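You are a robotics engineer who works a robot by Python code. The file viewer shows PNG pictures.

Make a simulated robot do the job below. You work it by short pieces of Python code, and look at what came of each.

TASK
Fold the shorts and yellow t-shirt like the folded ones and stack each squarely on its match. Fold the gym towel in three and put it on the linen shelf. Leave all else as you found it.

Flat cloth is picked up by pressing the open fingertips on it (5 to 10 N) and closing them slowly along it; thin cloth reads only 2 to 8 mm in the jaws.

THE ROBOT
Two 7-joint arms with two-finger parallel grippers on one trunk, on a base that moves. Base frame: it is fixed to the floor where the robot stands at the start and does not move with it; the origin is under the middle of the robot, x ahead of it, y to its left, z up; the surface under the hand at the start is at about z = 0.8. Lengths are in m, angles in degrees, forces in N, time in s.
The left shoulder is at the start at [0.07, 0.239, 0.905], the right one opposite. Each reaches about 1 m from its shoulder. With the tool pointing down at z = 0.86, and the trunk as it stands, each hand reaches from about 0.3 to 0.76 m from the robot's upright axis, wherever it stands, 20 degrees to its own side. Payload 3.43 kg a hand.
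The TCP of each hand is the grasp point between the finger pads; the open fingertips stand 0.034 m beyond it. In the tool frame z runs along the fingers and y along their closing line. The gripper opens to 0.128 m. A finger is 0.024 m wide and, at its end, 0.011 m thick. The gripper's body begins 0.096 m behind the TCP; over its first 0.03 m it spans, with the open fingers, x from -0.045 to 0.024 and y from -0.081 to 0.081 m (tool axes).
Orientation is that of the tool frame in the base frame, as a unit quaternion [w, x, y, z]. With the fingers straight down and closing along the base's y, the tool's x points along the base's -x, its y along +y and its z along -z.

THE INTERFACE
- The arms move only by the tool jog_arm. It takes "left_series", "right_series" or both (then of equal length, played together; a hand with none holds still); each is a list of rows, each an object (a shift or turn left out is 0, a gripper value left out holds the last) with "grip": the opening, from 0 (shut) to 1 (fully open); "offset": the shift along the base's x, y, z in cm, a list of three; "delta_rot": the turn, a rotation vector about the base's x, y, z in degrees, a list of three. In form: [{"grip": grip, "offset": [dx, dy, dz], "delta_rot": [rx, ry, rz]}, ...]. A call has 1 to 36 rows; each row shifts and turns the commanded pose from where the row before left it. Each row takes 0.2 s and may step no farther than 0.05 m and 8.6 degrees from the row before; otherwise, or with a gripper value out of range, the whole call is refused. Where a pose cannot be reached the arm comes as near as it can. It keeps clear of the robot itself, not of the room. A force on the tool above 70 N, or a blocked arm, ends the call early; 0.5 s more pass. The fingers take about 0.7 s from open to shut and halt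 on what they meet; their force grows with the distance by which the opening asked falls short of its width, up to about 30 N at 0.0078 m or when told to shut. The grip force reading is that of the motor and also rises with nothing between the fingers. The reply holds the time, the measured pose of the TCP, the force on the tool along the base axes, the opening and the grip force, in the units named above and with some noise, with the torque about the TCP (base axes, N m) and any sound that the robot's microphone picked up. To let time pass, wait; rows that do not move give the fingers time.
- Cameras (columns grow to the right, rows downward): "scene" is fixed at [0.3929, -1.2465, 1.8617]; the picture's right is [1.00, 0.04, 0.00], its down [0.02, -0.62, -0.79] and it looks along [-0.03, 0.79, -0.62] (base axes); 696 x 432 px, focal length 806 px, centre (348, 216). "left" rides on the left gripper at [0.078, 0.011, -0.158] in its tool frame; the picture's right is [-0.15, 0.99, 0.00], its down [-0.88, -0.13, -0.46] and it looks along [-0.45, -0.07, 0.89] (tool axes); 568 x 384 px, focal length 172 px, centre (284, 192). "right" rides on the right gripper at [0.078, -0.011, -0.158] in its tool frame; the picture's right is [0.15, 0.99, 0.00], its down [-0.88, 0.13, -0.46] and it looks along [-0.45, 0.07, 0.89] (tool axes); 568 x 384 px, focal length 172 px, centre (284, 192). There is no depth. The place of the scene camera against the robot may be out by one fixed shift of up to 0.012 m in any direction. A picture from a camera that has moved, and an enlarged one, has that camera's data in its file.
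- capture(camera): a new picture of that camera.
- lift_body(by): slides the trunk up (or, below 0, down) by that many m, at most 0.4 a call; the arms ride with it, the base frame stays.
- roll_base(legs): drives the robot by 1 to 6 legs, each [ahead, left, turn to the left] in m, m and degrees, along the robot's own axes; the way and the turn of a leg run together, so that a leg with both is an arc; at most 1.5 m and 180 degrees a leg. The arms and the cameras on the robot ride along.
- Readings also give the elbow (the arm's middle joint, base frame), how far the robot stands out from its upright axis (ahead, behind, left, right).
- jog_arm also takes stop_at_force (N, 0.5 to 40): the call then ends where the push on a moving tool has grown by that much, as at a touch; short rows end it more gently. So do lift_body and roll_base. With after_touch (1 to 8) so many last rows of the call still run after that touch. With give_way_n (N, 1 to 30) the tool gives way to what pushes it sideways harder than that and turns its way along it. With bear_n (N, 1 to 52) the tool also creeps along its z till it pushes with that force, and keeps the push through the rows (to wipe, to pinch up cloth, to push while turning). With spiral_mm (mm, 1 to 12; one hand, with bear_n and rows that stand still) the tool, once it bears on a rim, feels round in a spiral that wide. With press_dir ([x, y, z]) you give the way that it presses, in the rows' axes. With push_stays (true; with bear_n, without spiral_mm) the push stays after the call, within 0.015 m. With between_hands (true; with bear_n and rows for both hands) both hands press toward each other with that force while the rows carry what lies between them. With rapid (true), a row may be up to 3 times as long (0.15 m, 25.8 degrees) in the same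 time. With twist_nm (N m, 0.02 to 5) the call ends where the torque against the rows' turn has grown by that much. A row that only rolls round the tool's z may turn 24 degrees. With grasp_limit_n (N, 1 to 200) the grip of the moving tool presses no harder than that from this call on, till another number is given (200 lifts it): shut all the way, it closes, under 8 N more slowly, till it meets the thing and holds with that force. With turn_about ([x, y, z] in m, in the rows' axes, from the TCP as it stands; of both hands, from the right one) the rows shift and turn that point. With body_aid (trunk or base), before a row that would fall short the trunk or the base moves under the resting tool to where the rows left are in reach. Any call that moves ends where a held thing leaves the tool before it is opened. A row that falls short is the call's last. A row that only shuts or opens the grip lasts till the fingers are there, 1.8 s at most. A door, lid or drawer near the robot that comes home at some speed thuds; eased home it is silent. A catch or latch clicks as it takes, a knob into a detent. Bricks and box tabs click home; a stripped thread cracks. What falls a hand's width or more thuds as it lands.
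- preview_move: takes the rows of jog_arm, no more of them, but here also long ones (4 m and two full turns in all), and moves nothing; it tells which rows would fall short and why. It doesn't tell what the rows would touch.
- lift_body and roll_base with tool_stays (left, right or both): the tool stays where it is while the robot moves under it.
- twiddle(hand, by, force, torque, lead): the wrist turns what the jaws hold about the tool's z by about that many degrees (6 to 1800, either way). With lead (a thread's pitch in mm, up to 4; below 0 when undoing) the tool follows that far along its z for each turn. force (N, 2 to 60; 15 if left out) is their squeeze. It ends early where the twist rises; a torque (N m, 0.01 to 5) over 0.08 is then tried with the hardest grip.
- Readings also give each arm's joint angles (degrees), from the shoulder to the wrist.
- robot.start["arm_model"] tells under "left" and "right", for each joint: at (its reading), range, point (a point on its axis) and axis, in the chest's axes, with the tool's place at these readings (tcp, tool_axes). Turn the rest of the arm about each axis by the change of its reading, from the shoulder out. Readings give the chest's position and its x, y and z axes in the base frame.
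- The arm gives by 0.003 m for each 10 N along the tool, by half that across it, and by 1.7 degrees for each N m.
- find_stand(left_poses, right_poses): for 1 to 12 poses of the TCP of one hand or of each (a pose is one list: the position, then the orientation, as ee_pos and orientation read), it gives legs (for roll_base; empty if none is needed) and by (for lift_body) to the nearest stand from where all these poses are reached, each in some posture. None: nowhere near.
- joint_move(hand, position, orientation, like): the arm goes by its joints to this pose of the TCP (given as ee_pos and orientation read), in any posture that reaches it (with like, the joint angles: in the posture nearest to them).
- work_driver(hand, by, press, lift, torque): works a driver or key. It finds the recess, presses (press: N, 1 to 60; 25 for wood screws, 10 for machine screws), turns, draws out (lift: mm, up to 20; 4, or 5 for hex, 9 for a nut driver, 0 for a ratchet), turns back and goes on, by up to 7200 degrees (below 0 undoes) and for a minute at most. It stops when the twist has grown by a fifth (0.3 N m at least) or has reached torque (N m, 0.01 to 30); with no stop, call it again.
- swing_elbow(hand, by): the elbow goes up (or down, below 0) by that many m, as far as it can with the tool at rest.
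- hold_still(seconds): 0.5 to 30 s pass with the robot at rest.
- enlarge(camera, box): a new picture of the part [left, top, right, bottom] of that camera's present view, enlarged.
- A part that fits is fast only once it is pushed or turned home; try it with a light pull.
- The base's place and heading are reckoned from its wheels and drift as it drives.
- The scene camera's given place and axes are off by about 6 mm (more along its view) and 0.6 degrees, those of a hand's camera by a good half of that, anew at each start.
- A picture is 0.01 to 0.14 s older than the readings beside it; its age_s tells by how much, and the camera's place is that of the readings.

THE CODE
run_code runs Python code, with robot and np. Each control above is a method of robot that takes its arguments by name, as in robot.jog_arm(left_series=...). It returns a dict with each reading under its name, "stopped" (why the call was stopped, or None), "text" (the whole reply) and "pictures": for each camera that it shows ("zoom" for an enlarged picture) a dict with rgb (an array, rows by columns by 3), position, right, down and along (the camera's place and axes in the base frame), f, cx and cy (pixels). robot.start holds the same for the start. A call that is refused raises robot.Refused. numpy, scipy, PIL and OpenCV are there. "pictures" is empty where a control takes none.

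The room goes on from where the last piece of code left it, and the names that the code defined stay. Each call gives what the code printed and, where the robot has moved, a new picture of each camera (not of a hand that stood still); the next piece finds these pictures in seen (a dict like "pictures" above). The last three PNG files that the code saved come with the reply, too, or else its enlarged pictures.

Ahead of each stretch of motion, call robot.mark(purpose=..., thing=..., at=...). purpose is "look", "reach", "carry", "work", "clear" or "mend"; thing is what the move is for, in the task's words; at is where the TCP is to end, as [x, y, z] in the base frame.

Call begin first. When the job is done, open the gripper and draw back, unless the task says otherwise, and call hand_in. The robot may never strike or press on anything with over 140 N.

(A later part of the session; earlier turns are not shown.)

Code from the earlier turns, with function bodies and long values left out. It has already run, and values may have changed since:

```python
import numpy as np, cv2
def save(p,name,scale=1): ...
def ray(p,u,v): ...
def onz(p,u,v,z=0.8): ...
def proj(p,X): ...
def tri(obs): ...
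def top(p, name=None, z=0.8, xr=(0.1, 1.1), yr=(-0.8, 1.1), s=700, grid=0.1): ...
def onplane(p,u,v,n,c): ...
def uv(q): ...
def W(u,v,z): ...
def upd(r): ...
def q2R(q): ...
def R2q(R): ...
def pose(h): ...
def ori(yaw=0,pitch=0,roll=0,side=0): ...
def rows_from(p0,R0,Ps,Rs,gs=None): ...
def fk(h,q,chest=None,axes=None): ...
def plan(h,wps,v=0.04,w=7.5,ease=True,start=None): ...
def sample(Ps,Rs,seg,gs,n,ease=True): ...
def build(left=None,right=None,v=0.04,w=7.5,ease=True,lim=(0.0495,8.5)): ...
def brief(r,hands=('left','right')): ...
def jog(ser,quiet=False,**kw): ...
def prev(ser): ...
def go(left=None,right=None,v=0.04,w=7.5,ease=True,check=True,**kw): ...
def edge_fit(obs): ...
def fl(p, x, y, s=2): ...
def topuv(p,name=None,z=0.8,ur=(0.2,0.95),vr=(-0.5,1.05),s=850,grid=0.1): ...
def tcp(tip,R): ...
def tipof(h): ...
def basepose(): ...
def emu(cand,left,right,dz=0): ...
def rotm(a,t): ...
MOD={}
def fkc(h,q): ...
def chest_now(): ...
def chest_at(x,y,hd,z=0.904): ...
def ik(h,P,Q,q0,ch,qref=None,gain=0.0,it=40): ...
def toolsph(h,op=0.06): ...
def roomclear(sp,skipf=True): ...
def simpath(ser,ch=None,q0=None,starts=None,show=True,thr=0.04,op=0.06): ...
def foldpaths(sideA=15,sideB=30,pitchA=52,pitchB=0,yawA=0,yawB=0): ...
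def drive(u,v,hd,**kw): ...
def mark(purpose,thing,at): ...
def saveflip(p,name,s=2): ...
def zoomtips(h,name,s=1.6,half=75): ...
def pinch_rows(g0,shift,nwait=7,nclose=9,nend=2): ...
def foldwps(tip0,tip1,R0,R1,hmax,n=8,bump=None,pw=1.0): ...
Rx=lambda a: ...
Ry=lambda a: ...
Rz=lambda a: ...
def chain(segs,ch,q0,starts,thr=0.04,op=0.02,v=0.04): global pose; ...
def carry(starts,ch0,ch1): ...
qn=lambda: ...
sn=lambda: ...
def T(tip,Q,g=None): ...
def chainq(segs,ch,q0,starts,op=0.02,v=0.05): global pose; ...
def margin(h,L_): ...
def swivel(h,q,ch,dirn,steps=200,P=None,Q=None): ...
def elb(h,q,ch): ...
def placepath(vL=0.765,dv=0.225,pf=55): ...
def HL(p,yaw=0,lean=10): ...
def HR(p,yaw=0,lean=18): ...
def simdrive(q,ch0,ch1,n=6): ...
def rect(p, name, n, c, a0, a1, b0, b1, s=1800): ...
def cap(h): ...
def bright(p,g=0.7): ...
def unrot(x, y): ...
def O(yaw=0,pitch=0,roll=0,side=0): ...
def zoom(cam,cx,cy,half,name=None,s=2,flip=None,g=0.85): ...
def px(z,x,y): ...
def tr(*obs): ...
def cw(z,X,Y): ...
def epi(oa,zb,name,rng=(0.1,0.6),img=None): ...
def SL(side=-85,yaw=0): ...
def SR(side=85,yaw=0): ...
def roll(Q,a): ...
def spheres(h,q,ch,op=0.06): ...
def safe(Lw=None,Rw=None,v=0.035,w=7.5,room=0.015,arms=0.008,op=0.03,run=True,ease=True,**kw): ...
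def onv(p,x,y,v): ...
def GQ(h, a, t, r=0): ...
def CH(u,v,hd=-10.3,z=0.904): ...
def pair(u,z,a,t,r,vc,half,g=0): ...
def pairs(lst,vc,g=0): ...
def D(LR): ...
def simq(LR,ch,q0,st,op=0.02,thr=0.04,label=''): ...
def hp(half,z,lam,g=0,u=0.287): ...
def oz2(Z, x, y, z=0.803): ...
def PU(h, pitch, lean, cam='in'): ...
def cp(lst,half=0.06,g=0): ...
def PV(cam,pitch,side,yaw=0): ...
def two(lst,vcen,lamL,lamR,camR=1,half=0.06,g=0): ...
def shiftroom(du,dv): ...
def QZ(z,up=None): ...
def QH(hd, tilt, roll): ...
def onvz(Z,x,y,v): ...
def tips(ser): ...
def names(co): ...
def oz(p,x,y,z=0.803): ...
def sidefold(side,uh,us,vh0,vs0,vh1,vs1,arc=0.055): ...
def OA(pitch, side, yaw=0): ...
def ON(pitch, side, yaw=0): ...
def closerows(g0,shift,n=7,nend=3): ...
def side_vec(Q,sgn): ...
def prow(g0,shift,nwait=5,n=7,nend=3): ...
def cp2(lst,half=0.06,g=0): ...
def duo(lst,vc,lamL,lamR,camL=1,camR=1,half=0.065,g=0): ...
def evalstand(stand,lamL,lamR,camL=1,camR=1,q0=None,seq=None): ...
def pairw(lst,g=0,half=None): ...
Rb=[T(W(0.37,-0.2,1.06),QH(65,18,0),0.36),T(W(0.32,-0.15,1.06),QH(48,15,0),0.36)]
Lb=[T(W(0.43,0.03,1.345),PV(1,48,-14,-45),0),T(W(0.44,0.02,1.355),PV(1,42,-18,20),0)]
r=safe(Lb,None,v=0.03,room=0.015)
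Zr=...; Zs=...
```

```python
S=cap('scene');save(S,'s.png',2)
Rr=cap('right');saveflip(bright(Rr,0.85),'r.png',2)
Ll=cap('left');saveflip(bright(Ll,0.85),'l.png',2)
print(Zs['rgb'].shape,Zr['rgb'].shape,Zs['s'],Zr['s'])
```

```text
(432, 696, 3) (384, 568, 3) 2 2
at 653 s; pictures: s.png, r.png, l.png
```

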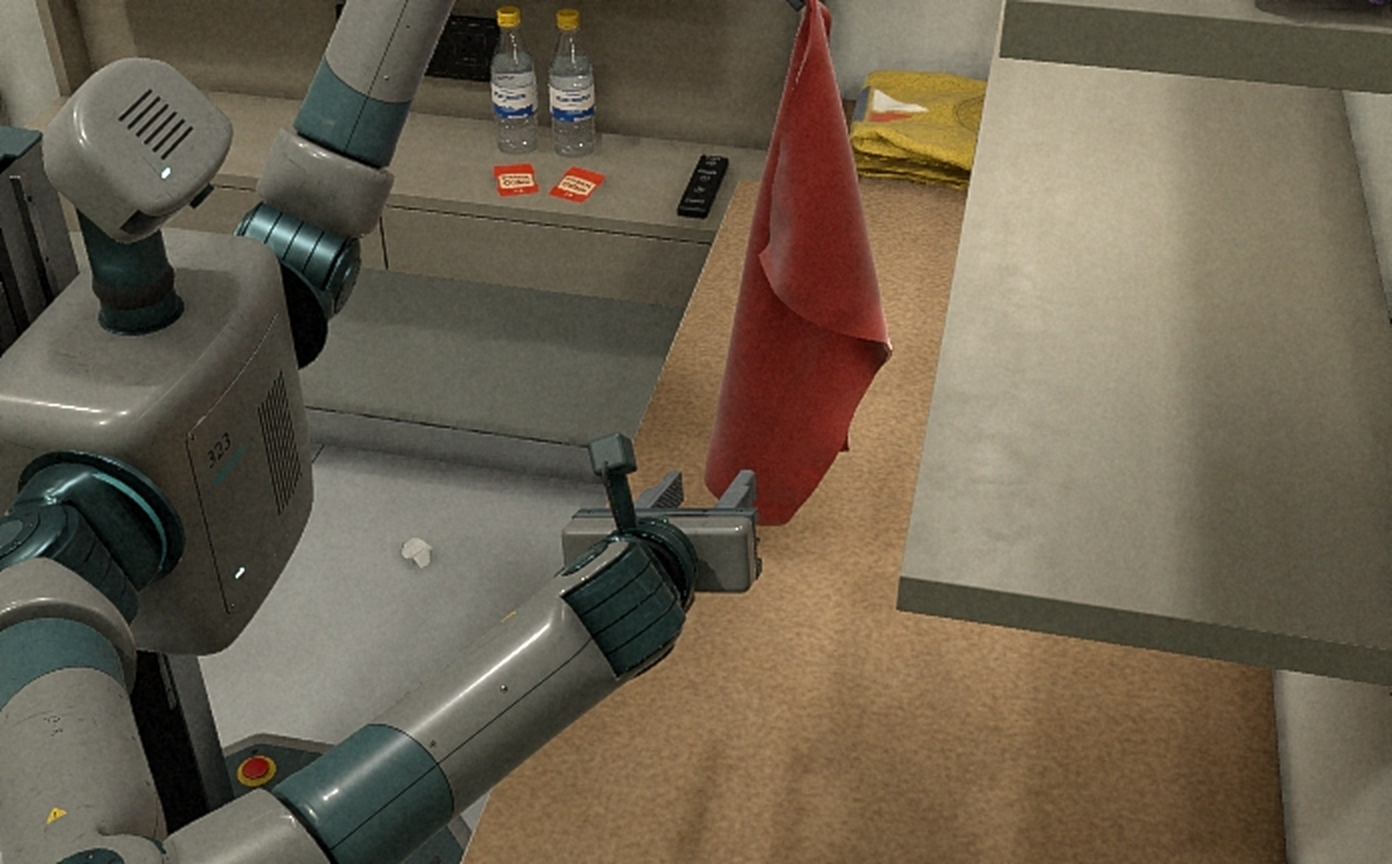

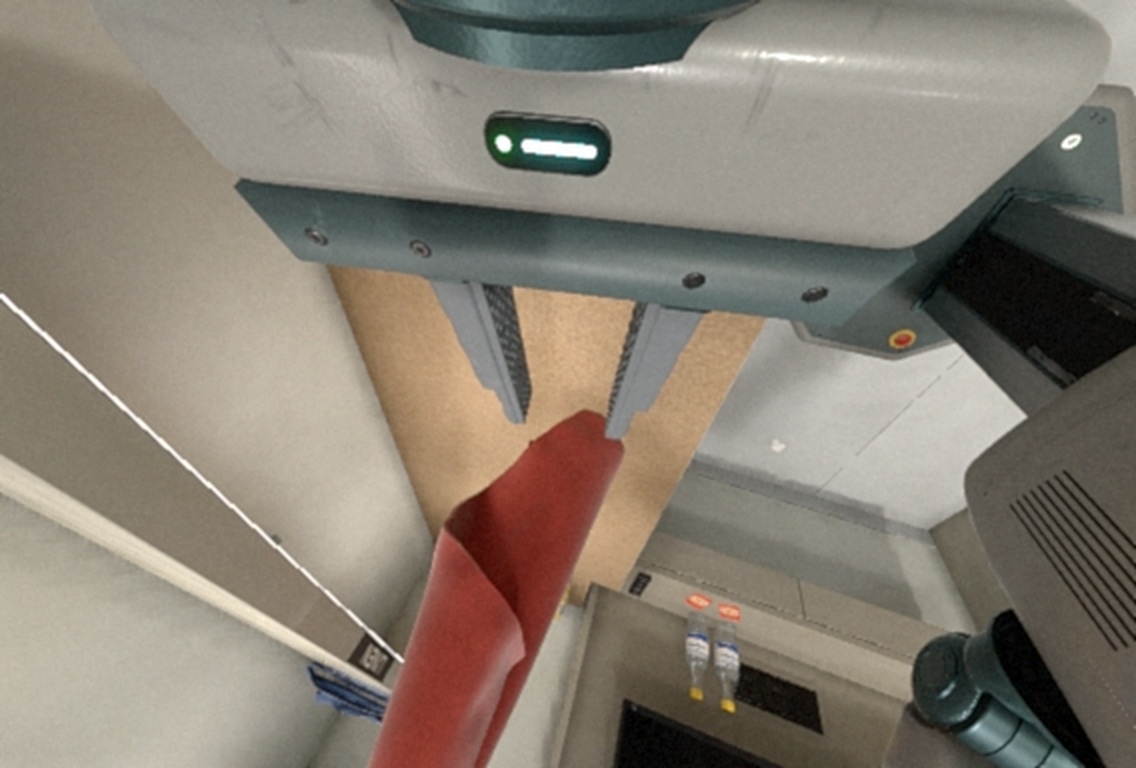

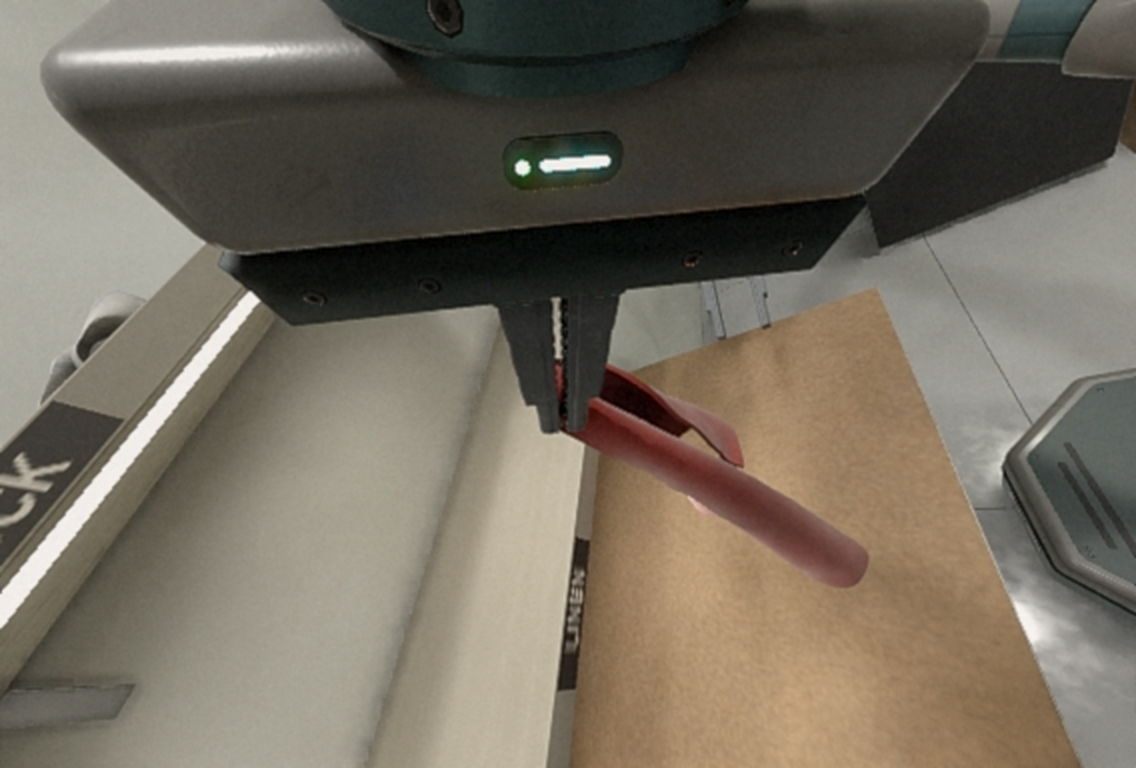

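```python
Zs=zoom('scene',400,130,80,'zs.png',2)
Zr=zoom('right',568-250,384-310,60,'zr.png',2,flip=False)
Zl=zoom('left',568-345,384-225,60,'zl.png',2,flip=False)
```

```text
at 653 s; pictures: zs.png, zr.png, zl.png
```

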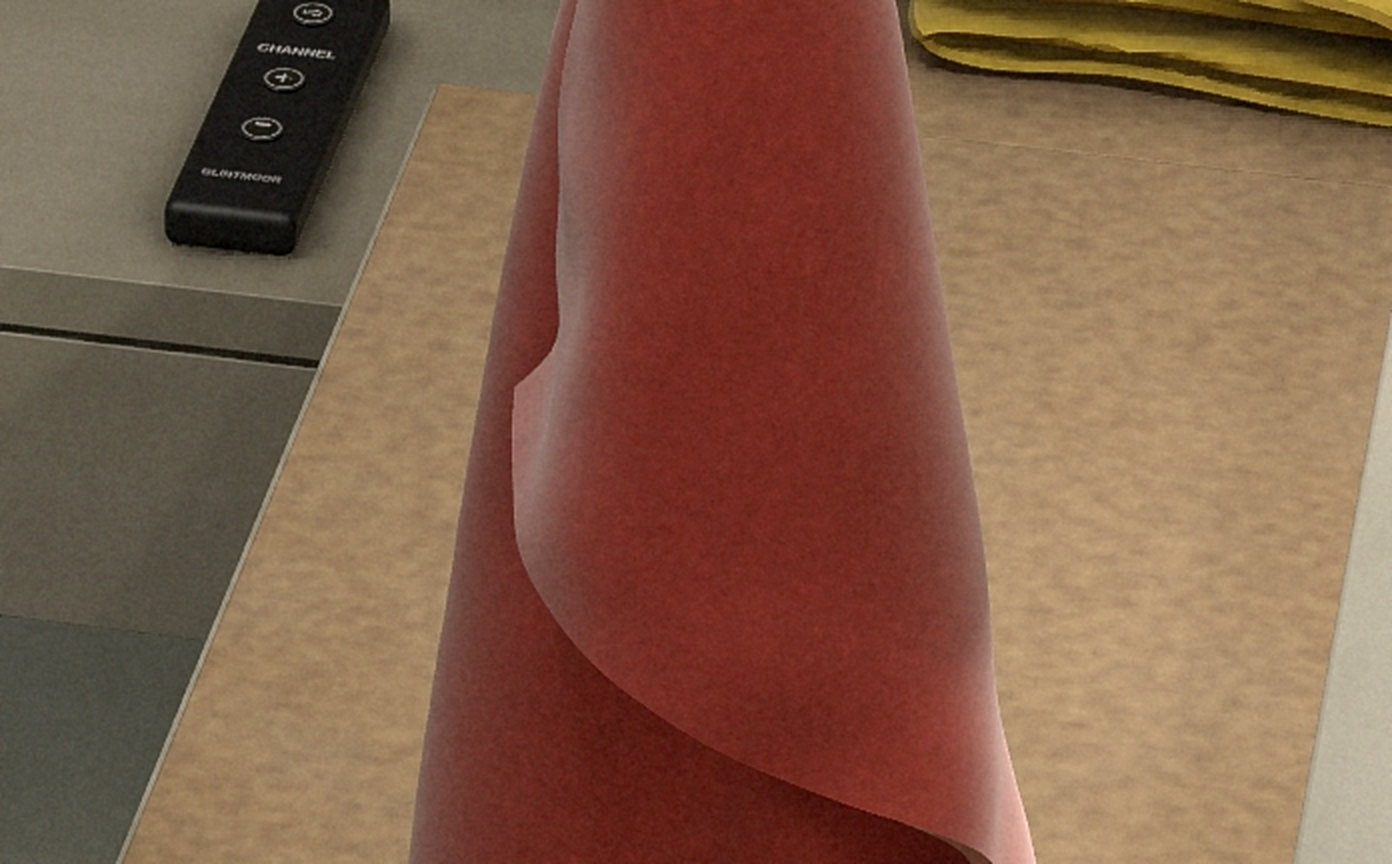

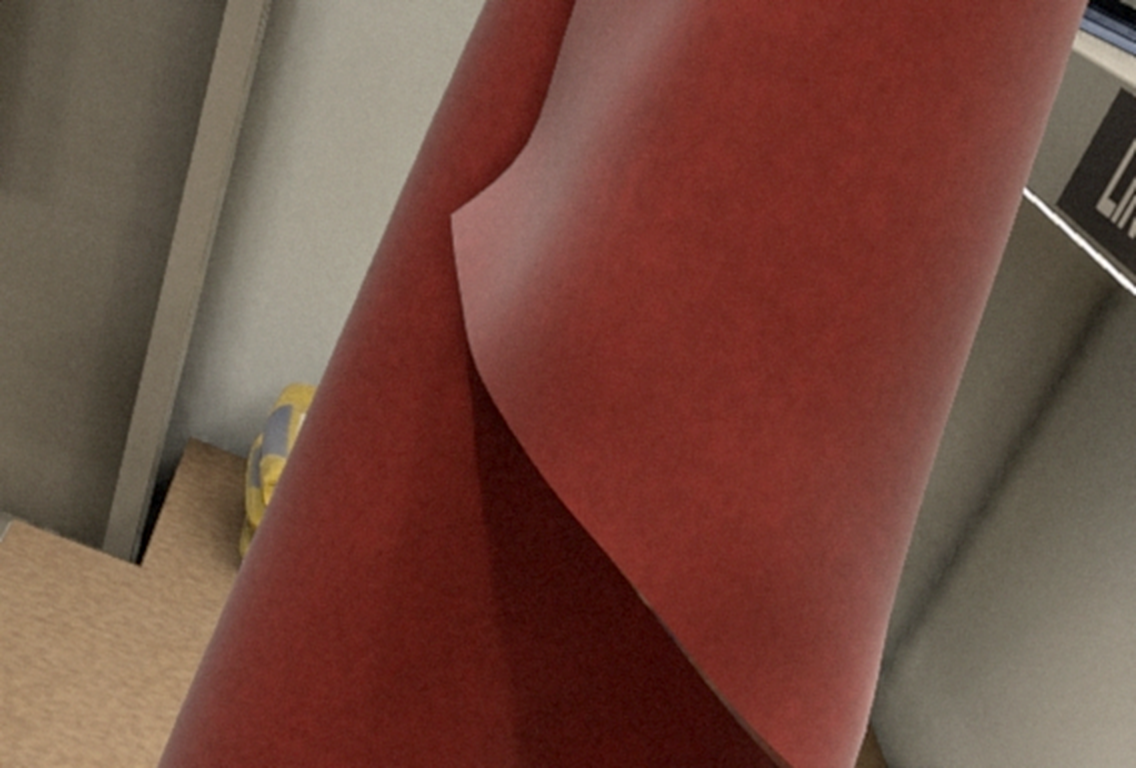

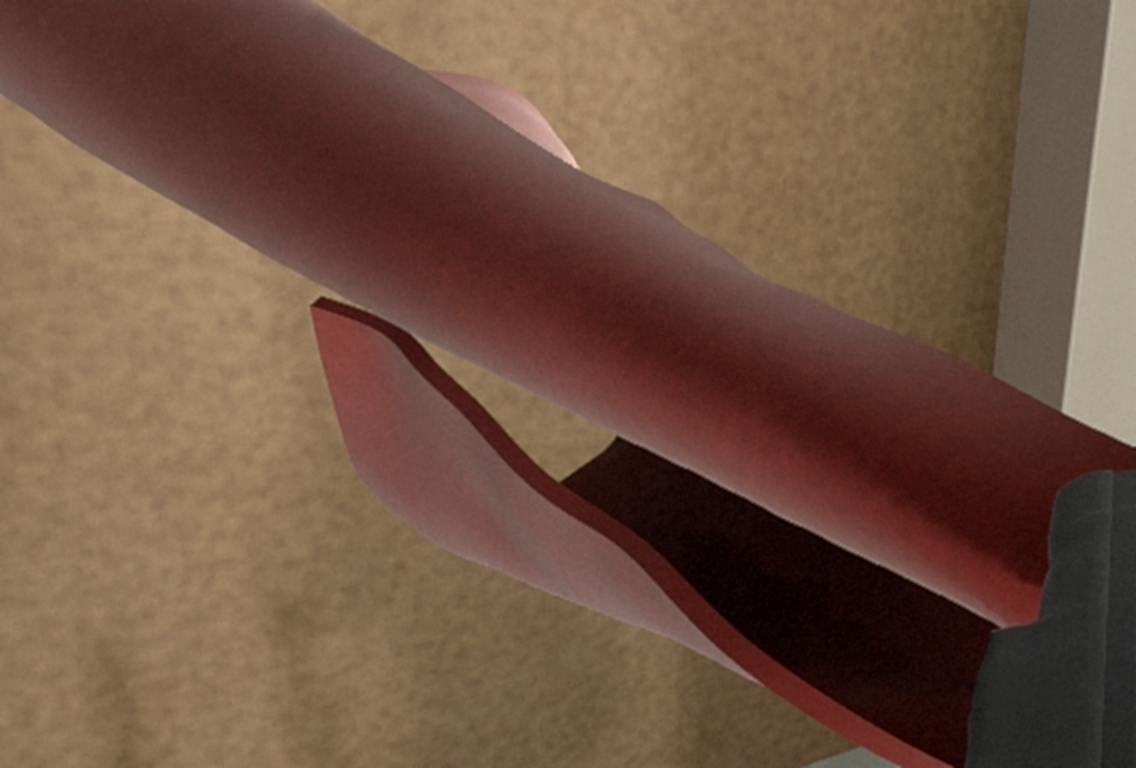

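```python
print(tr((Zs,515,388),(Zr,451,215),(Zl,313,305)))
print(tr((Zs,515,388),(Zl,313,305)),tr((Zr,451,215),(Zl,313,305)),tr((Zs,515,388),(Zr,451,215)))
# edge point up the short edge
print('short edge',tr((Zs,556,340),(Zr,528,145),(Zl,400,345)))
print('long edge',tr((Zs,518,550),(Zr,478,370),(Zl,352,470)))
for z in (1.0,1.05,1.1,1.15,1.2):
    print(z,oz2(Zl,313,305,z).round(3),oz2(Zl,352,470,z).round(3),oz2(Zl,440,545,z).round(3),oz2(Zl,560,490,z).round(3),'body',oz2(Zl,320,280,z).round(3),oz2(Zl,610,435,z).round(3))
```

```text
(array([ 0.411, -0.008,  1.142]), array([0.005, 0.003, 0.004]))
(array([ 0.41 , -0.008,  1.145]), array([0.004, 0.004])) (array([ 0.413, -0.009,  1.14 ]), array([0.002, 0.002])) (array([ 0.409, -0.006,  1.14 ]), array([0.003, 0.003]))
short edge (array([ 0.42 , -0.013,  1.157]), array([0.005, 0.004, 0.005]))
long edge (array([ 0.419, -0.05 ,  1.131]), array([0.004, 0.004, 0.003]))
1.0 [ 0.462 -0.058  1.   ] [ 0.466 -0.11   1.   ] [ 0.489 -0.142  1.   ] [ 0.532 -0.132  1.   ] body [ 0.465 -0.051  1.   ] [ 0.551 -0.116  1.   ]
1.05 [ 0.445 -0.041  1.05 ] [ 0.449 -0.087  1.05 ] [ 0.47  -0.116  1.05 ] [ 0.508 -0.107  1.05 ] body [ 0.448 -0.034  1.05 ] [ 0.525 -0.093  1.05 ]
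1.1 [ 0.429 -0.023  1.1  ] [ 0.432 -0.065  1.1  ] [ 0.45 -0.09  1.1 ] [ 0.484 -0.082  1.1  ] body [ 0.431 -0.018  1.1  ] [ 0.499 -0.069  1.1  ]
1.15 [ 0.412 -0.006  1.15 ] [ 0.415 -0.042  1.15 ] [ 0.431 -0.064  1.15 ] [ 0.46  -0.057  1.15 ] body [ 0.414 -0.001  1.15 ] [ 0.474 -0.046  1.15 ]
1.2 [0.396 0.012 1.2  ] [ 0.398 -0.019  1.2  ] [ 0.412 -0.037  1.2  ] [ 0.437 -0.032  1.2  ] body [0.398 0.016 1.2  ] [ 0.448 -0.022  1.2  ]
at 653 s; pictures: none, as the robot has not moved
```

```python
def curve(ZA,ptsA,ZB,ptsB,n=60):
    B=np.array(ptsB,float);t=np.r_[0,np.cumsum(np.linalg.norm(np.diff(B,axis=0),axis=1))];tt=np.linspace(0,t[-1],n)
    Bs=np.c_[np.interp(tt,t,B[:,0]),np.interp(tt,t,B[:,1])]
    for a in ptsA:
        res=[tr((ZA,)+tuple(a),(ZB,)+tuple(b)) for b in Bs]
        i=int(np.argmin([r[1].max() for r in res]));print(a,Bs[i].round(0),res[i])
print('long')
curve(Zs,[(515,388),(513,440),(514,500),(520,560),(545,610),(590,660),(660,712),(750,762),(850,802),(940,835)],Zr,[(451,215),(458,280),(468,340),(490,400),(530,462),(580,525),(640,595),(700,680),(760,745),(785,768)])
print('short')
curve(Zl,[(313,305),(400,345),(470,415),(550,490),(630,550),(700,630),(760,680),(900,755)],Zr,[(451,215),(500,178),(528,145),(548,90),(575,0)])
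curve(Zl,[(313,305),(400,345),(470,415),(550,490),(630,550),(700,630),(760,680),(900,755)],Zs,[(515,388),(550,355),(560,320),(557,230),(562,100),(578,0)])
print(uv(Zr['position']),uv(Zl['position']),uv(Zs['position']))
```

```text
long
(515, 388) [451. 215.] (array([ 0.409, -0.006,  1.14 ]), array([0.003, 0.003]))
(513, 440) [451. 215.] (array([ 0.409, -0.024,  1.142]), array([0., 0.]))
(514, 500) [457. 271.] (array([ 0.412, -0.038,  1.137]), array([0., 0.]))
(520, 560) [468. 337.] (array([ 0.416, -0.05 ,  1.132]), array([0., 0.]))
(545, 610) [490. 401.] (array([ 0.422, -0.058,  1.126]), array([0., 0.]))
(590, 660) [534. 467.] (array([ 0.432, -0.065,  1.121]), array([0., 0.]))
(660, 712) [597. 545.] (array([ 0.447, -0.07 ,  1.115]), array([0., 0.]))
(750, 762) [667. 633.] (array([ 0.465, -0.071,  1.106]), array([0., 0.]))
(850, 802) [722. 704.] (array([ 0.483, -0.064,  1.096]), array([0., 0.]))
(940, 835) [785. 768.] (array([ 0.501, -0.062,  1.089]), array([0., 0.]))
short
(313, 305) [475. 197.] (array([ 0.415, -0.008,  1.143]), array([0., 0.]))
(400, 345) [574.   4.] (array([ 0.42 , -0.008,  1.172]), array([0., 0.]))
(470, 415) [575.   0.] (array([ 0.424, -0.022,  1.176]), array([0.006, 0.006]))
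(550, 490) [575.   0.] (array([ 0.429, -0.037,  1.181]), array([0.014, 0.014]))
(630, 550) [575.   0.] (array([ 0.434, -0.049,  1.186]), array([0.022, 0.022]))
(700, 630) [575.   0.] (array([ 0.437, -0.066,  1.192]), array([0.029, 0.029]))
(760, 680) [575.   0.] (array([ 0.441, -0.076,  1.198]), array([0.036, 0.036]))
(900, 755) [575.   0.] (array([ 0.45 , -0.088,  1.211]), array([0.051, 0.051]))
(313, 305) [550. 355.] (array([ 0.412, -0.005,  1.15 ]), array([0., 0.]))
(400, 345) [560. 157.] (array([ 0.413, -0.001,  1.192]), array([0., 0.]))
(470, 415) [567.  68.] (array([ 0.414, -0.006,  1.214]), array([0., 0.]))
(550, 490) [578.   0.] (array([ 0.418, -0.014,  1.234]), array([0.001, 0.001]))
(630, 550) [578.   0.] (array([ 0.424, -0.026,  1.242]), array([0.005, 0.005]))
(700, 630) [578.   0.] (array([ 0.429, -0.04 ,  1.251]), array([0.007, 0.007]))
(760, 680) [578.   0.] (array([ 0.433, -0.05 ,  1.258]), array([0.01, 0.01]))
(900, 755) [578.   0.] (array([ 0.444, -0.067,  1.273]), array([0.019, 0.019]))
[ 0.374 -0.38   1.2  ] [0.303 0.11  1.481] [ 0.609 -1.156  1.862]
at 653 s; pictures: none, as the robot has not moved
```

```python
print(MOD['left'][5].T,MOD['right'][5].T)
# body edge estimate
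curve(Zs,[(492,340),(483,388),(470,450),(452,560)],Zr,[(490,0),(440,110),(395,205),(350,310),(300,420),(240,570),(160,768)])
ch0=chest_now();q0=qn();s0=sn()
def stay(h,q,P,Q,ch0,ch1,n=8):
    h0=np.degrees(np.arctan2(ch0[1][1,0],ch0[1][0,0]));h1=np.degrees(np.arctan2(ch1[1][1,0],ch1[1][0,0]));e=0
    for s in np.linspace(0,1,n+1)[1:]:
        ch=(ch0[0]*(1-s)+ch1[0]*s,rotm([0,0,1],np.radians(h0*(1-s)+h1*s)))
        q,e1=ik(h,P,Q,q,ch,it=15);e=max(e,e1)
    return q,e
for (bu,bv,bz) in [(-0.143,-0.156,1.016),(-0.25,-0.05,1.016),(-0.25,-0.05,1.15),(-0.25,0.1,1.15),(-0.33,0.0,1.15),(-0.2,0.1,1.2)]:
    ch=CH(bu,bv,-10.3,bz)
    ql,e=stay('left',q0['left'],*s0['left'],ch0,ch)
    print((bu,bv,bz),'left',ql.round(),round(e,3))
    st=carry(s0,ch0,ch);st['left']=s0['left']
    for hd,tl in[(-30,25),(-10,25),(-30,45),(-10,45)]:
        Q=QH(hd,tl,0);z=Q.apply([0,0,1]);g=W(0.43,-0.03,1.145)
        simq(([T(tipof('left'),s0['left'][1])]*2,[T(g-0.07*z,Q),T(g,Q)]),ch,{'left':ql,'right':q0['right']},st,op=0.05,label=f'  {hd},{tl}')
```

```text
[[ -66.  -23. -147.    2. -164. -115. -172.]
 [ 170.  147.  147.  144.  164.  115.  172.]] [[ -66.  -23. -147.    2. -164. -115. -172.]
 [ 170.  147.  147.  144.  164.  115.  172.]]
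(492, 340) [467.  52.] (array([ 0.404, -0.021,  1.162]), array([0., 0.]))
(483, 388) [431. 129.] (array([ 0.402, -0.021,  1.151]), array([0., 0.]))
(470, 450) [384. 232.] (array([ 0.4  , -0.018,  1.135]), array([0., 0.]))
(452, 560) [315. 387.] (array([ 0.396, -0.016,  1.108]), array([0., 0.]))
(-0.143, -0.156, 1.016) left [ 158.   30. -106.   82.  -67.   86.  153.] 0.0
  -30,25 | l n19 e0.000 mg(12, 1) j0 q[158, 30, -106, 82, -67, 86, 153] el[0.03, 0.28, 1.37] | r n19 e0.000 mg(2, 2) j33 q[141, -17, -103, 83, 87, -106, -64] el[0.22, -0.2, 1.33] arms0.04 {}
  -10,25 | l n16 e0.000 mg(12, 1) j0 q[158, 30, -106, 82, -67, 86, 153] el[0.03, 0.28, 1.37] | r n16 e0.000 mg(4, 1) j42 q[154, -10, -111, 101, 89, -78, -65] el[0.17, -0.27, 1.39] arms0.06 {}
  -30,45 | l n19 e0.000 mg(12, 1) j0 q[158, 30, -106, 82, -67, 86, 153] el[0.03, 0.28, 1.37] | r n19 e0.000 mg(2, 1) j94 q[146, -15, -108, 73, 109, -94, -75] el[0.2, -0.22, 1.35] arms-0.02 {}
  -10,45 | l n17 e0.000 mg(12, 1) j0 q[158, 30, -106, 82, -67, 86, 153] el[0.03, 0.28, 1.37] | r n17 e0.000 mg(4, 1) j53 q[154, -8, -114, 88, -67, 73, 93] el[0.17, -0.28, 1.39] arms-0.02 {}
(-0.25, -0.05, 1.016) left [ 148.   12. -107.   58.  -68.   83.  148.] 0.0
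  -30,25 | l n19 e0.000 mg(22, 1) j0 q[148, 12, -107, 58, -68, 83, 148] el[0.0, 0.25, 1.37] | r n19 e0.000 mg(5, 1) j30 q[149, -11, -127, 87, 94, -80, -69] el[0.08, -0.17, 1.36] arms0.04 {}
  -10,25 | l n16 e0.000 mg(22, 1) j0 q[148, 12, -107, 58, -68, 83, 148] el[0.0, 0.25, 1.37] | r n16 e0.000 mg(4, 1) j34 q[152, 0, -126, 102, 82, -64, -70] el[0.08, -0.25, 1.39] arms0.06 {}
  -30,45 | l n19 e0.000 mg(22, 1) j0 q[148, 12, -107, 58, -68, 83, 148] el[0.0, 0.25, 1.37] | r n19 e0.000 mg(2, 1) j51 q[149, -9, -129, 74, -64, 77, 92] el[0.08, -0.18, 1.36] arms-0.02 {}
  -10,45 | l n17 e0.000 mg(22, 1) j0 q[148, 12, -107, 58, -68, 83, 148] el[0.0, 0.25, 1.37] | r n17 e0.000 mg(4, 1) j25 q[152, -1, -128, 86, -68, 62, 81] el[0.08, -0.25, 1.39] arms-0.02 {}
(-0.25, -0.05, 1.15) left [ 150.   18. -119.   86.  -71.   65.  165.] 0.0
  -30,25 | l n19 e0.000 mg(8, 7) j1 q[156, 14, -130, 86, -61, 57, 160] el[-0.04, 0.27, 1.53] | r n19 e0.000 mg(6, 3) j26 q[138, -13, -127, 96, 83, -83, -52] el[0.14, -0.15, 1.44] arms0.06 {}
  -10,25 | l n16 e0.000 mg(8, 7) j1 q[155, 14, -129, 86, -61, 57, 161] el[-0.04, 0.27, 1.53] | r n16 e0.000 mg(5, 3) j27 q[149, -11, -137, 111, 70, -57, -46] el[0.08, -0.17, 1.5] arms0.06 {}
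  -30,45 | l n19 e0.000 mg(8, 7) j1 q[156, 14, -130, 86, -61, 57, 160] el[-0.04, 0.27, 1.53] | r n19 e0.000 mg(4, 3) j28 q[145, -12, -136, 88, 111, -65, -72] el[0.1, -0.16, 1.48] arms-0.02 {}
  -10,45 | l n17 e0.000 mg(8, 7) j1 q[156, 14, -130, 86, -61, 57, 161] el[-0.04, 0.27, 1.53] | r n17 e0.000 mg(4, 3) j34 q[149, -6, -137, 100, 102, -48, -79] el[0.09, -0.21, 1.5] arms-0.02 {}
(-0.25, 0.1, 1.15) left [ 153.   -4. -128.   72.  -54.   59.  163.] 0.0
  -30,25 | l n19 e0.000 mg(9, 7) j1 q[156, -6, -133, 72, -47, 56, 160] el[-0.04, 0.27, 1.53] | r n19 e0.000 mg(3, 4) j35 q[143, 3, -136, 114, 73, -77, -47] el[0.12, -0.12, 1.48] arms0.05 {}
  -10,25 | l n16 e0.000 mg(9, 7) j1 q[156, -6, -133, 72, -47, 56, 160] el[-0.04, 0.27, 1.53] | r n16 e0.000 mg(3, 3) j39 q[143, 15, -136, 126, 54, -68, -52] el[0.13, -0.21, 1.47] arms0.06 {}
  -30,45 | l n19 e0.000 mg(9, 7) j1 q[156, -6, -133, 72, -47, 56, 160] el[-0.04, 0.27, 1.53] | r n19 e0.001 mg(0, 3) j86 q[146, 7, -137, 104, 96, -64, -69] el[0.1, -0.15, 1.49] arms-0.02 {}
  -10,45 | l n17 e0.000 mg(9, 7) j1 q[156, -6, -133, 72, -47, 56, 160] el[-0.04, 0.27, 1.53] | r n17 e0.000 mg(6, 3) j37 q[147, 17, -136, 113, -94, 53, 100] el[0.1, -0.22, 1.49] arms-0.02 {}
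(-0.33, 0.0, 1.15) left [ 138.    9. -112.   66.  -75.   70.  158.] 0.0
  -30,25 | l n19 e0.000 mg(14, 7) j0 q[138, 9, -112, 66, -75, 70, 158] el[-0.02, 0.28, 1.46] | r n19 e0.000 mg(5, 3) j30 q[136, -10, -137, 89, 81, -73, -58] el[0.07, -0.13, 1.43] arms0.07 {}
  -10,25 | l n16 e0.000 mg(14, 7) j0 q[138, 9, -112, 66, -75, 70, 158] el[-0.02, 0.28, 1.46] | r n16 e0.000 mg(5, 3) j31 q[139, 0, -137, 104, 62, -60, -56] el[0.08, -0.21, 1.46] arms0.06 {}
  -30,45 | l n19 e0.000 mg(14, 7) j0 q[138, 9, -112, 66, -75, 70, 158] el[-0.02, 0.28, 1.46] | r n19 e0.000 mg(3, 3) j48 q[137, -7, -137, 79, 104, -66, -80] el[0.07, -0.16, 1.44] arms-0.02 {}
  -10,45 | l n17 e0.000 mg(14, 7) j0 q[138, 9, -112, 66, -75, 70, 158] el[-0.02, 0.28, 1.46] | r n17 e0.000 mg(2, 3) j47 q[140, 2, -137, 90, 97, -51, -89] el[0.07, -0.22, 1.46] arms-0.02 {}
(-0.2, 0.1, 1.2) left [ 164.   -8. -139.   88.  -42.   44.  166.] 0.0
  -30,25 | l n19 e0.000 mg(6, 1) j0 q[164, -8, -139, 88, -42, 44, 166] el[-0.04, 0.26, 1.6] | r n19 e0.006 mg(0, 4) j39 q[141, 0, -136, 124, 72, -80, -34] el[0.17, -0.08, 1.52] arms0.01 {}
  -10,25 | l n16 e0.000 mg(6, 1) j0 q[164, -8, -139, 88, -42, 44, 166] el[-0.04, 0.26, 1.6] | r n16 e0.036 mg(0, 4) j52 q[141, 12, -137, 135, 49, -75, -39] el[0.19, -0.17, 1.52] arms0.04 {}
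  -30,45 | l n19 e0.000 mg(6, 1) j0 q[164, -8, -139, 88, -42, 44, 166] el[-0.04, 0.26, 1.6] | r n19 e0.000 mg(2, 3) j99 q[146, 6, -137, 116, 91, -63, -56] el[0.15, -0.14, 1.54] arms-0.03 {}
  -10,45 | l n17 e0.000 mg(6, 1) j0 q[164, -8, -139, 88, -42, 44, 166] el[-0.04, 0.26, 1.6] | r n17 e0.000 mg(7, 3) j49 q[143, 20, -132, 124, -104, 60, 113] el[0.17, -0.23, 1.52] arms-0.02 {}
at 653 s; pictures: none, as the robot has not moved
```

```python
import io,contextlib,itertools
def evalq(LR,ch,q0,st,op=0.04):
    d={k:v for k,v in zip(['left','right'],LR) if v}
    q1,s1,(out,worst,arms)=chainq(d,ch,q0,st,op=op)
    res={}
    for h in d:
        Ls=out[h];res[h]=(round(max(x[1] for x in Ls),3),margin(h,Ls),round(max([np.abs(Ls[i+1][0]-Ls[i][0]).max() for i in range(len(Ls)-1)]+[0])))
    return q1,s1,res,round(float(arms),3),round(float(min(x[0] for x in worst.values())),3)
for (bu,bv,bz) in [(-0.25,-0.156,1.016),(-0.25,-0.05,1.016),(-0.32,-0.156,1.016),(-0.32,-0.05,1.05),(-0.25,-0.156,1.12),(-0.25,-0.28,1.05),(-0.32,-0.28,1.05)]:
    ch=CH(bu,bv,-10.3,bz)
    ql,e=stay('left',q0['left'],*s0['left'],ch0,ch)
    st=carry(s0,ch0,ch);st['left']=s0['left']
    print((bu,bv,bz),ql.round(),round(e,3))
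    for p,yaw in[(42,45),(42,65),(25,45),(25,65)]:
        q1,s1,res,arms,rm=evalq(([T(W(0.43,0.02,1.355),PV(1,p,-18,yaw))],None),ch,{'left':ql,'right':q0['right']},st)
        print('   L',p,yaw,res,q1['left'].round(),rm)
    for hd in(10,25,40):
        Q=QH(hd,20,0);z=Q.apply([0,0,1]);g=W(0.44,-0.03,1.145)
        q1,s1,res,arms,rm=evalq((None,[T(g-0.07*z,Q),T(g,Q)]),ch,{'left':ql,'right':q0['right']},st)
        print('   R',hd,res,q1['right'].round(),rm)
```

```text
(-0.25, -0.156, 1.016) [ 149.   22. -108.   63.  -69.   83.  142.] 0.0
   L 42 45 {'left': (np.float64(0.0), (8, 7), 6)} [ 153.   13. -118.   60.  -72.   89.  164.] 0.179
   L 42 65 {'left': (np.float64(0.0), (2, 7), 13)} [ 155.   -3. -143.   47.  -55.   91.  170.] 0.177
   L 25 45 {'left': (np.float64(0.0), (13, 6), 8)} [ 146.    8. -113.   35.  -63.  102.  154.] 0.156
   L 25 65 {'left': (np.float64(0.0), (7, 6), 10)} [ 144.   -2. -126.   21.  -61.  108.  163.] 0.157
   R 10 {'right': (np.float64(0.0), (4, 1), 25)} [ 153.   -5. -129.  102.   68.  -46.  -65.] 0.137
   R 25 {'right': (np.float64(0.0), (5, 3), 25)} [ 155.   -1. -136.  106.   49.  -27.  -56.] 0.13
   R 40 {'right': (np.float64(0.0), (4, 3), 24)} [ 153.    5. -140.  105.   12.  -14.  -32.] 0.122
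(-0.25, -0.05, 1.016) [ 148.   12. -107.   58.  -68.   83.  148.] 0.0
   L 42 45 {'left': (np.float64(0.0), (6, 7), 5)} [ 152.    0. -120.   50.  -66.   90.  166.] 0.179
   L 42 65 {'left': (np.float64(0.0), (5, 7), 10)} [ 147.  -16. -138.   24.  -58.  102.  167.] 0.177
   L 25 45 {'left': (np.float64(0.0), (8, 6), 15)} [ 142.  -10. -114.   11.  -63.  107.  150.] 0.156
   L 25 65 {'left': (np.float64(0.024), (2, 4), 21)} [ 141.  -14. -117.    9.  -68.  111.  165.] 0.162
   R 10 {'right': (np.float64(0.0), (4, 3), 31)} [ 153.    9. -131.  113.   59.  -47.  -66.] 0.137
   R 25 {'right': (np.float64(0.0), (3, 3), 61)} [ 153.   16. -135.  114.   45.  -30.  -66.] 0.13
   R 40 {'right': (np.float64(0.0), (2, 3), 43)} [ 151.   22. -138.  111.   27.  -12.  -61.] 0.122
(-0.32, -0.156, 1.016) [ 142.   15. -108.   45.  -70.   82.  132.] 0.0
   L 42 45 {'left': (np.float64(0.0), (18, 7), 6)} [ 144.    6. -117.   41.  -75.   89.  154.] 0.179
   L 42 65 {'left': (np.float64(0.008), (4, 4), 19)} [ 136.  -12. -124.    6.  -79.  101.  152.] 0.179
   L 25 45 {'left': (np.float64(0.034), (2, 4), 21)} [ 140.    2. -112.   20.  -68.  100.  146.] 0.168
   L 25 65 {'left': (np.float64(0.048), (1, 4), 14)} [ 137.   -6. -109.    7.  -80.  107.  157.] 0.17
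   R 10 {'right': (np.float64(0.0), (5, 3), 21)} [ 149.   -9. -137.   90.   70.  -37.  -70.] 0.137
   R 25 {'right': (np.float64(0.0), (4, 3), 25)} [ 148.   -1. -138.   94.   53.  -23.  -67.] 0.13
   R 40 {'right': (np.float64(0.0), (4, 3), 28)} [ 146.    4. -142.   92.    5.   -7.  -29.] 0.122
(-0.32, -0.05, 1.05) [ 141.    8. -109.   49.  -70.   79.  143.] 0.0
   L 42 45 {'left': (np.float64(0.0), (11, 7), 5)} [ 143.   -3. -117.   39.  -73.   89.  161.] 0.179
   L 42 65 {'left': (np.float64(0.02), (3, 2), 15)} [ 134.  -20. -122.    5.  -80.  102.  160.] 0.179
   L 25 45 {'left': (np.float64(0.025), (1, 4), 18)} [ 135.  -12. -112.    4.  -67.  102.  146.] 0.166
   L 25 65 {'left': (np.float64(0.05), (4, 4), 16)} [ 134.  -14. -100.    6.  -88.  105.  164.] 0.17
   R 10 {'right': (np.float64(0.0), (4, 3), 33)} [ 146.    6. -136.  104.   52.  -42.  -63.] 0.137
   R 25 {'right': (np.float64(0.0), (4, 3), 43)} [ 144.   15. -136.  105.   39.  -28.  -66.] 0.13
   R 40 {'right': (np.float64(0.0), (4, 3), 41)} [ 142.   19. -140.  101.   10.   -9.  -48.] 0.122
(-0.25, -0.156, 1.12) [ 147.   30. -112.   85.  -75.   73.  155.] 0.0
   L 42 45 {'left': (np.float64(0.0), (1, 3), 19)} [ 164.    8. -146.   83.  -54.   62.  170.] 0.179
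   L 42 65 {'left': (np.float64(0.076), (0, 3), 21)} [ 159.   -1. -147.   68.  -50.   77.  172.] 0.169
   L 25 45 {'left': (np.float64(0.0), (6, 7), 10)} [ 154.   15. -134.   68.  -49.   79.  165.] 0.156
   L 25 65 {'left': (np.float64(0.036), (0, 3), 14)} [ 156.    3. -147.   60.  -39.   82.  172.] 0.152
   R 10 {'right': (np.float64(0.0), (6, 3), 18)} [ 149.  -13. -136.  109.   53.  -47.  -43.] 0.137
   R 25 {'right': (np.float64(0.0), (6, 3), 19)} [ 146.   -3. -137.  113.   31.  -40.  -40.] 0.13
   R 40 {'right': (np.float64(0.0), (6, 3), 19)} [ 141.    7. -137.  112.    8.  -29.  -37.] 0.122
(-0.25, -0.28, 1.05) [ 149.   36. -110.   71.  -72.   81.  136.] 0.0
   L 42 45 {'left': (np.float64(0.0), (10, 7), 7)} [ 153.   28. -118.   73.  -78.   87.  162.] 0.179
   L 42 65 {'left': (np.float64(0.001), (0, 3), 16)} [ 160.   11. -147.   65.  -60.   82.  171.] 0.177
   L 25 45 {'left': (np.float64(0.0), (18, 6), 6)} [ 148.   24. -115.   51.  -66.   97.  153.] 0.156
   L 25 65 {'left': (np.float64(0.0), (6, 7), 8)} [ 151.   15. -133.   47.  -57.   96.  166.] 0.157
   R 10 {'right': (np.float64(0.0), (5, 1), 21)} [ 140.  -16. -117.   85.   68.  -59.  -73.] 0.137
   R 25 {'right': (np.float64(0.0), (5, 1), 21)} [ 150.  -15. -132.   93.   59.  -31.  -59.] 0.13
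   R 40 {'right': (np.float64(0.0), (6, 3), 15)} [ 151.  -13. -140.   95.   13.  -16.  -21.] 0.122
(-0.32, -0.28, 1.05) [ 142.   29. -110.   55.  -71.   80.  127.] 0.0
   L 42 45 {'left': (np.float64(0.0), (18, 7), 7)} [ 146.   22. -118.   57.  -78.   84.  154.] 0.179
   L 42 65 {'left': (np.float64(0.0), (6, 7), 8)} [ 144.   11. -126.   45.  -79.   92.  166.] 0.177
   L 25 45 {'left': (np.float64(0.0), (9, 4), 15)} [ 136.    7. -115.   11.  -69.  102.  131.] 0.156
   L 25 65 {'left': (np.float64(0.012), (1, 4), 18)} [ 134.    1. -120.    3.  -73.  104.  146.] 0.161
   R 10 {'right': (np.float64(0.0), (6, 1), 22)} [ 133.  -16. -119.   73.   67.  -55.  -82.] 0.137
   R 25 {'right': (np.float64(0.0), (5, 3), 27)} [ 142.  -15. -134.   81.   63.  -27.  -71.] 0.13
   R 40 {'right': (np.float64(0.0), (5, 3), 16)} [ 143.  -12. -142.   82.   17.   -9.  -31.] 0.122
at 653 s; pictures: none, as the robot has not moved
```

```python
ch=CH(-0.28,-0.18,-10.3,1.016)
ql,e=stay('left',q0['left'],*s0['left'],ch0,ch)
st=carry(s0,ch0,ch);st['left']=s0['left']
q1,s1=simq(([T(W(0.43,0.02,1.355),PV(1,42,-18,50))],None),ch,{'left':ql,'right':q0['right']},st)
Q=QH(15,20,0);z=Q.apply([0,0,1]);g=W(0.45,-0.025,1.145)
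Pp=tcp(g-0.08*z,Q)
rng=np.random.default_rng(0);sol=[]
rg=MOD['right'][5]
for k in range(150):
    q,e=ik('right',Pp,Q,rng.uniform(rg[:,0],rg[:,1])*0.6+0.4*q0['right'],ch,it=60)
    m=np.minimum(q-rg[:,0],rg[:,1]-q).min()
    if e<0.001 and m>8 and not any(np.abs(q-s).max()<15 for s in sol): sol.append(q)
sol.sort(key=lambda q:np.abs(q-q0['right']).sum())
for q in sol[:14]:
    print(q.round(),np.abs(q-q0['right']).sum().round(),uv(elb('right',q,ch)).round(2))
```

```text
| l n5 e0.000 mg(10, 7) j7 q[149, 11, -119, 52, -75, 91, 162] el[-0.0, 0.11, 1.38] arms0.33 {}
[127.   8. -92. 105.  56. -77. -89.] 305.0 [ 0.21 -0.42  1.28]
[ 144.    5. -112.  104.   64.  -59.  -78.] 316.0 [ 0.12 -0.41  1.36]
[ 111.    6.  -73.  105.   45.  -93. -102.] 329.0 [ 0.26 -0.39  1.18]
[ 159.   -4. -129.  104.   69.  -39.  -66.] 332.0 [ 0.02 -0.37  1.41]
[ 114.    7.  -77.  104. -132.   90.   81.] 370.0 [ 0.25 -0.4   1.2 ]
[ 146.    4. -114.  104. -115.   57.  104.] 376.0 [ 0.11 -0.4   1.37]
[  97.   -0.  -57.  105.   32. -105. -117.] 379.0 [ 0.28 -0.35  1.09]
[ 159.   -4. -130.  104. -111.   39.  114.] 406.0 [ 0.02 -0.36  1.41]
[  98.    0.  -57.  104. -147.  105.   64.] 420.0 [ 0.28 -0.35  1.09]
at 653 s; pictures: none, as the robot has not moved
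```

```python
def sols(h,P,Q,ch,qs,n=120,mm=8,sep=14):
    rng=np.random.default_rng(0);sol=[];rg=MOD[h][5]
    for k in range(n):
        q,e=ik(h,P,Q,rng.uniform(rg[:,0],rg[:,1])*0.6+0.4*qs,ch,it=60)
        m=np.minimum(q-rg[:,0],rg[:,1]-q).min()
        if e<0.001 and m>mm and not any(np.abs(q-s).max()<sep for s in sol): sol.append(q)
    sol.sort(key=lambda q:np.abs(q-qs).sum());return sol
for base in[(-0.28,-0.18,1.016),(-0.28,-0.10,1.016)]:
    ch=CH(base[0],base[1],-10.3,base[2])
    ql,e=stay('left',q0['left'],*s0['left'],ch0,ch)
    st=carry(s0,ch0,ch);st['left']=s0['left']
    q1,s1=simq(([T(W(0.43,0.02,1.355),PV(1,42,-18,52))],None),ch,{'left':ql,'right':q0['right']},st)
    Q=QH(28,25,0);z=Q.apply([0,0,1]);g=W(0.46,-0.02,1.14)
    simq(([T(W(0.43,0.02,1.355),PV(1,42,-18,52))]*2,[T(g-0.08*z,Q),T(g,Q)]),ch,{'left':ql,'right':q0['right']},st,label='direct')
    Pp=tcp(g-0.08*z,Q)
    for q in sols('right',Pp,Q,ch,q0['right'])[:8]:
        print(q.round(),uv(elb('right',q,ch)).round(2))
        s2=dict(s1);s2['right']=(Pp,Q)
        Lw=[T(W(0.43,0.02,1.355),PV(1,42,-18,52)),T(W(0.43,0.02,1.33),PV(1,45,-18,25)),T(W(0.43,0.02,1.30),PV(1,48,-18,0))]
        Rw=[T(g,Q),T(W(0.44,-0.12,1.19),PV(1,45,35,0)),T(W(0.43,-0.21,1.30),PV(1,48,18,0))]
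        simq((Lw,Rw),ch,{'left':q1['left'],'right':q},s2,label='    ')
```

```text
| l n6 e0.000 mg(9, 7) j6 q[149, 9, -120, 51, -74, 92, 163] el[0.0, 0.1, 1.38] arms0.33 {}
direct | l n12 e0.000 mg(9, 7) j4 q[150, 9, -121, 51, -73, 91, 163] el[-0.0, 0.1, 1.38] | r n12 e0.000 mg(3, 3) j43 q[149, -4, -137, 91, 74, -19, -85] el[0.09, -0.36, 1.37] arms0.06 {}
[ 130.   15.  -97.  102.   67.  -57. -104.] [ 0.2  -0.47  1.28]
     | l n16 e0.000 mg(9, 7) j7 q[144, 36, -106, 77, -67, 68, 125] el[-0.04, 0.28, 1.31] | r n16 e0.135 mg(0, 7) j83 q[158, 11, -137, 74, -36, 48, -57] el[0.05, -0.48, 1.4] arms0.06 {}
[ 122.   16.  -86.  102. -117.   66.   72.] [ 0.23 -0.47  1.24]
     | l n16 e0.000 mg(9, 7) j7 q[144, 36, -106, 77, -67, 68, 125] el[-0.04, 0.28, 1.31] | r n16 e0.000 mg(33, 2) j12 q[135, 21, -91, 74, -80, 74, -39] el[0.17, -0.52, 1.31] arms0.06 {}
[ 138.   14. -108.  102. -110.   47.   81.] [ 0.16 -0.47  1.33]
     | l n16 e0.000 mg(9, 7) j7 q[144, 36, -106, 77, -67, 68, 125] el[-0.04, 0.28, 1.31] | r n16 e0.000 mg(27, 1) j14 q[143, 20, -105, 74, -69, 65, -42] el[0.14, -0.52, 1.34] arms0.06 {}
[ 141.   13. -111.  102.   71.  -44.  -97.] [ 0.15 -0.46  1.34]
     | l n16 e0.000 mg(9, 7) j7 q[144, 36, -106, 77, -67, 68, 125] el[-0.04, 0.28, 1.31] | r n16 e0.141 mg(0, 7) j91 q[158, 11, -137, 74, -36, 48, -57] el[0.05, -0.48, 1.4] arms0.06 {}
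[ 116.   15.  -79.  102.   60.  -72. -112.] [ 0.25 -0.46  1.21]
     | l n16 e0.000 mg(9, 7) j7 q[144, 36, -106, 77, -67, 68, 125] el[-0.04, 0.28, 1.31] | r n16 e0.156 mg(0, 7) j88 q[158, 11, -137, 74, -36, 48, -57] el[0.05, -0.48, 1.4] arms0.06 {}
[ 158.    1. -135.  102.   75.  -20.  -83.] [ 0.04 -0.41  1.41]
     | l n16 e0.000 mg(9, 7) j7 q[144, 36, -106, 77, -67, 68, 125] el[-0.04, 0.28, 1.31] | r n16 e0.188 mg(0, 7) j89 q[158, 11, -137, 74, -36, 48, -57] el[0.05, -0.48, 1.4] arms0.06 {}
[ 107.   12.  -67.  102. -126.   82.   62.] [ 0.27 -0.44  1.15]
     | l n16 e0.000 mg(9, 7) j7 q[144, 36, -106, 77, -67, 68, 125] el[-0.04, 0.28, 1.31] | r n16 e0.000 mg(31, 2) j10 q[126, 20, -74, 74, -93, 84, -38] el[0.21, -0.51, 1.27] arms0.06 {}
[ 106.   12.  -65.  102.   53.  -83. -119.] [ 0.27 -0.43  1.15]
     | l n16 e0.000 mg(9, 7) j7 q[144, 36, -106, 77, -67, 68, 125] el[-0.04, 0.28, 1.31] | r n16 e0.137 mg(0, 7) j90 q[158, 11, -137, 74, -36, 48, -57] el[0.05, -0.48, 1.4] arms0.06 {}
 | l n6 e0.000 mg(8, 7) j6 q[148, 0, -120, 42, -72, 94, 164] el[0.01, 0.11, 1.37] arms0.28 {}
direct | l n12 e0.000 mg(8, 7) j3 q[148, -1, -122, 42, -69, 93, 164] el[0.01, 0.11, 1.37] | r n12 e0.000 mg(2, 3) j65 q[149, 7, -136, 98, 66, -20, -85] el[0.09, -0.36, 1.37] arms0.06 {}
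[ 132.   26. -100.  108. -112.   54.   73.] [ 0.17 -0.47  1.28]
     | l n16 e0.000 mg(8, 7) j7 q[145, 29, -108, 77, -66, 65, 131] el[-0.04, 0.32, 1.33] | r n16 e0.000 mg(29, 1) j14 q[141, 29, -101, 77, -72, 69, -46] el[0.13, -0.5, 1.32] arms0.06 {}
[ 119.   26.  -83.  108. -116.   67.   67.] [ 0.22 -0.46  1.22]
     | l n16 e0.000 mg(8, 7) j7 q[145, 29, -108, 77, -66, 65, 131] el[-0.04, 0.32, 1.33] | r n16 e0.000 mg(36, 1) j12 q[134, 29, -88, 77, -81, 76, -44] el[0.16, -0.5, 1.29] arms0.06 {}
[ 132.   26. -100.  108.   68.  -53. -107.] [ 0.17 -0.47  1.28]
     | l n16 e0.000 mg(8, 7) j7 q[145, 29, -108, 77, -66, 65, 131] el[-0.04, 0.32, 1.33] | r n16 e0.209 mg(0, 3) j109 q[159, 20, -137, 77, -39, 50, -61] el[0.04, -0.46, 1.39] arms0.06 {}
[ 117.   26.  -80.  108.   63.  -69. -114.] [ 0.23 -0.46  1.21]
     | l n16 e0.000 mg(8, 7) j7 q[145, 29, -108, 77, -66, 65, 131] el[-0.04, 0.32, 1.33] | r n16 e0.222 mg(0, 3) j110 q[159, 20, -137, 77, -39, 50, -61] el[0.04, -0.46, 1.39] arms0.06 {}
[ 157.   13. -135.  108.   71.  -22.  -88.] [ 0.05 -0.41  1.4 ]
     | l n16 e0.000 mg(8, 7) j7 q[145, 29, -108, 77, -66, 65, 131] el[-0.04, 0.32, 1.33] | r n16 e0.224 mg(0, 3) j110 q[159, 20, -137, 77, -39, 50, -61] el[0.04, -0.46, 1.39] arms0.06 {}
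[ 102.   21.  -60.  108. -124.   84.   56.] [ 0.26 -0.42  1.12]
     | l n16 e0.000 mg(8, 7) j7 q[145, 29, -108, 77, -66, 65, 131] el[-0.04, 0.32, 1.33] | r n16 e0.000 mg(27, 6) j10 q[123, 27, -68, 77, -94, 88, -44] el[0.2, -0.48, 1.24] arms0.06 {}
[ 107.   23.  -66.  108.   59.  -80. -121.] [ 0.25 -0.44  1.15]
     | l n16 e0.000 mg(8, 7) j7 q[145, 29, -108, 77, -66, 65, 131] el[-0.04, 0.32, 1.33] | r n16 e0.155 mg(0, 3) j105 q[159, 20, -137, 77, -39, 50, -61] el[0.04, -0.46, 1.39] arms0.06 {}
[ 157.   13. -136.  108. -109.   22.   92.] [ 0.04 -0.41  1.4 ]
     | l n16 e0.000 mg(8, 7) j7 q[145, 29, -108, 77, -66, 65, 131] el[-0.04, 0.32, 1.33] | r n16 e0.000 mg(8, 3) j22 q[147, 27, -113, 77, -63, 62, -49] el[0.1, -0.5, 1.34] arms0.06 {}
at 653 s; pictures: none, as the robot has not moved
```

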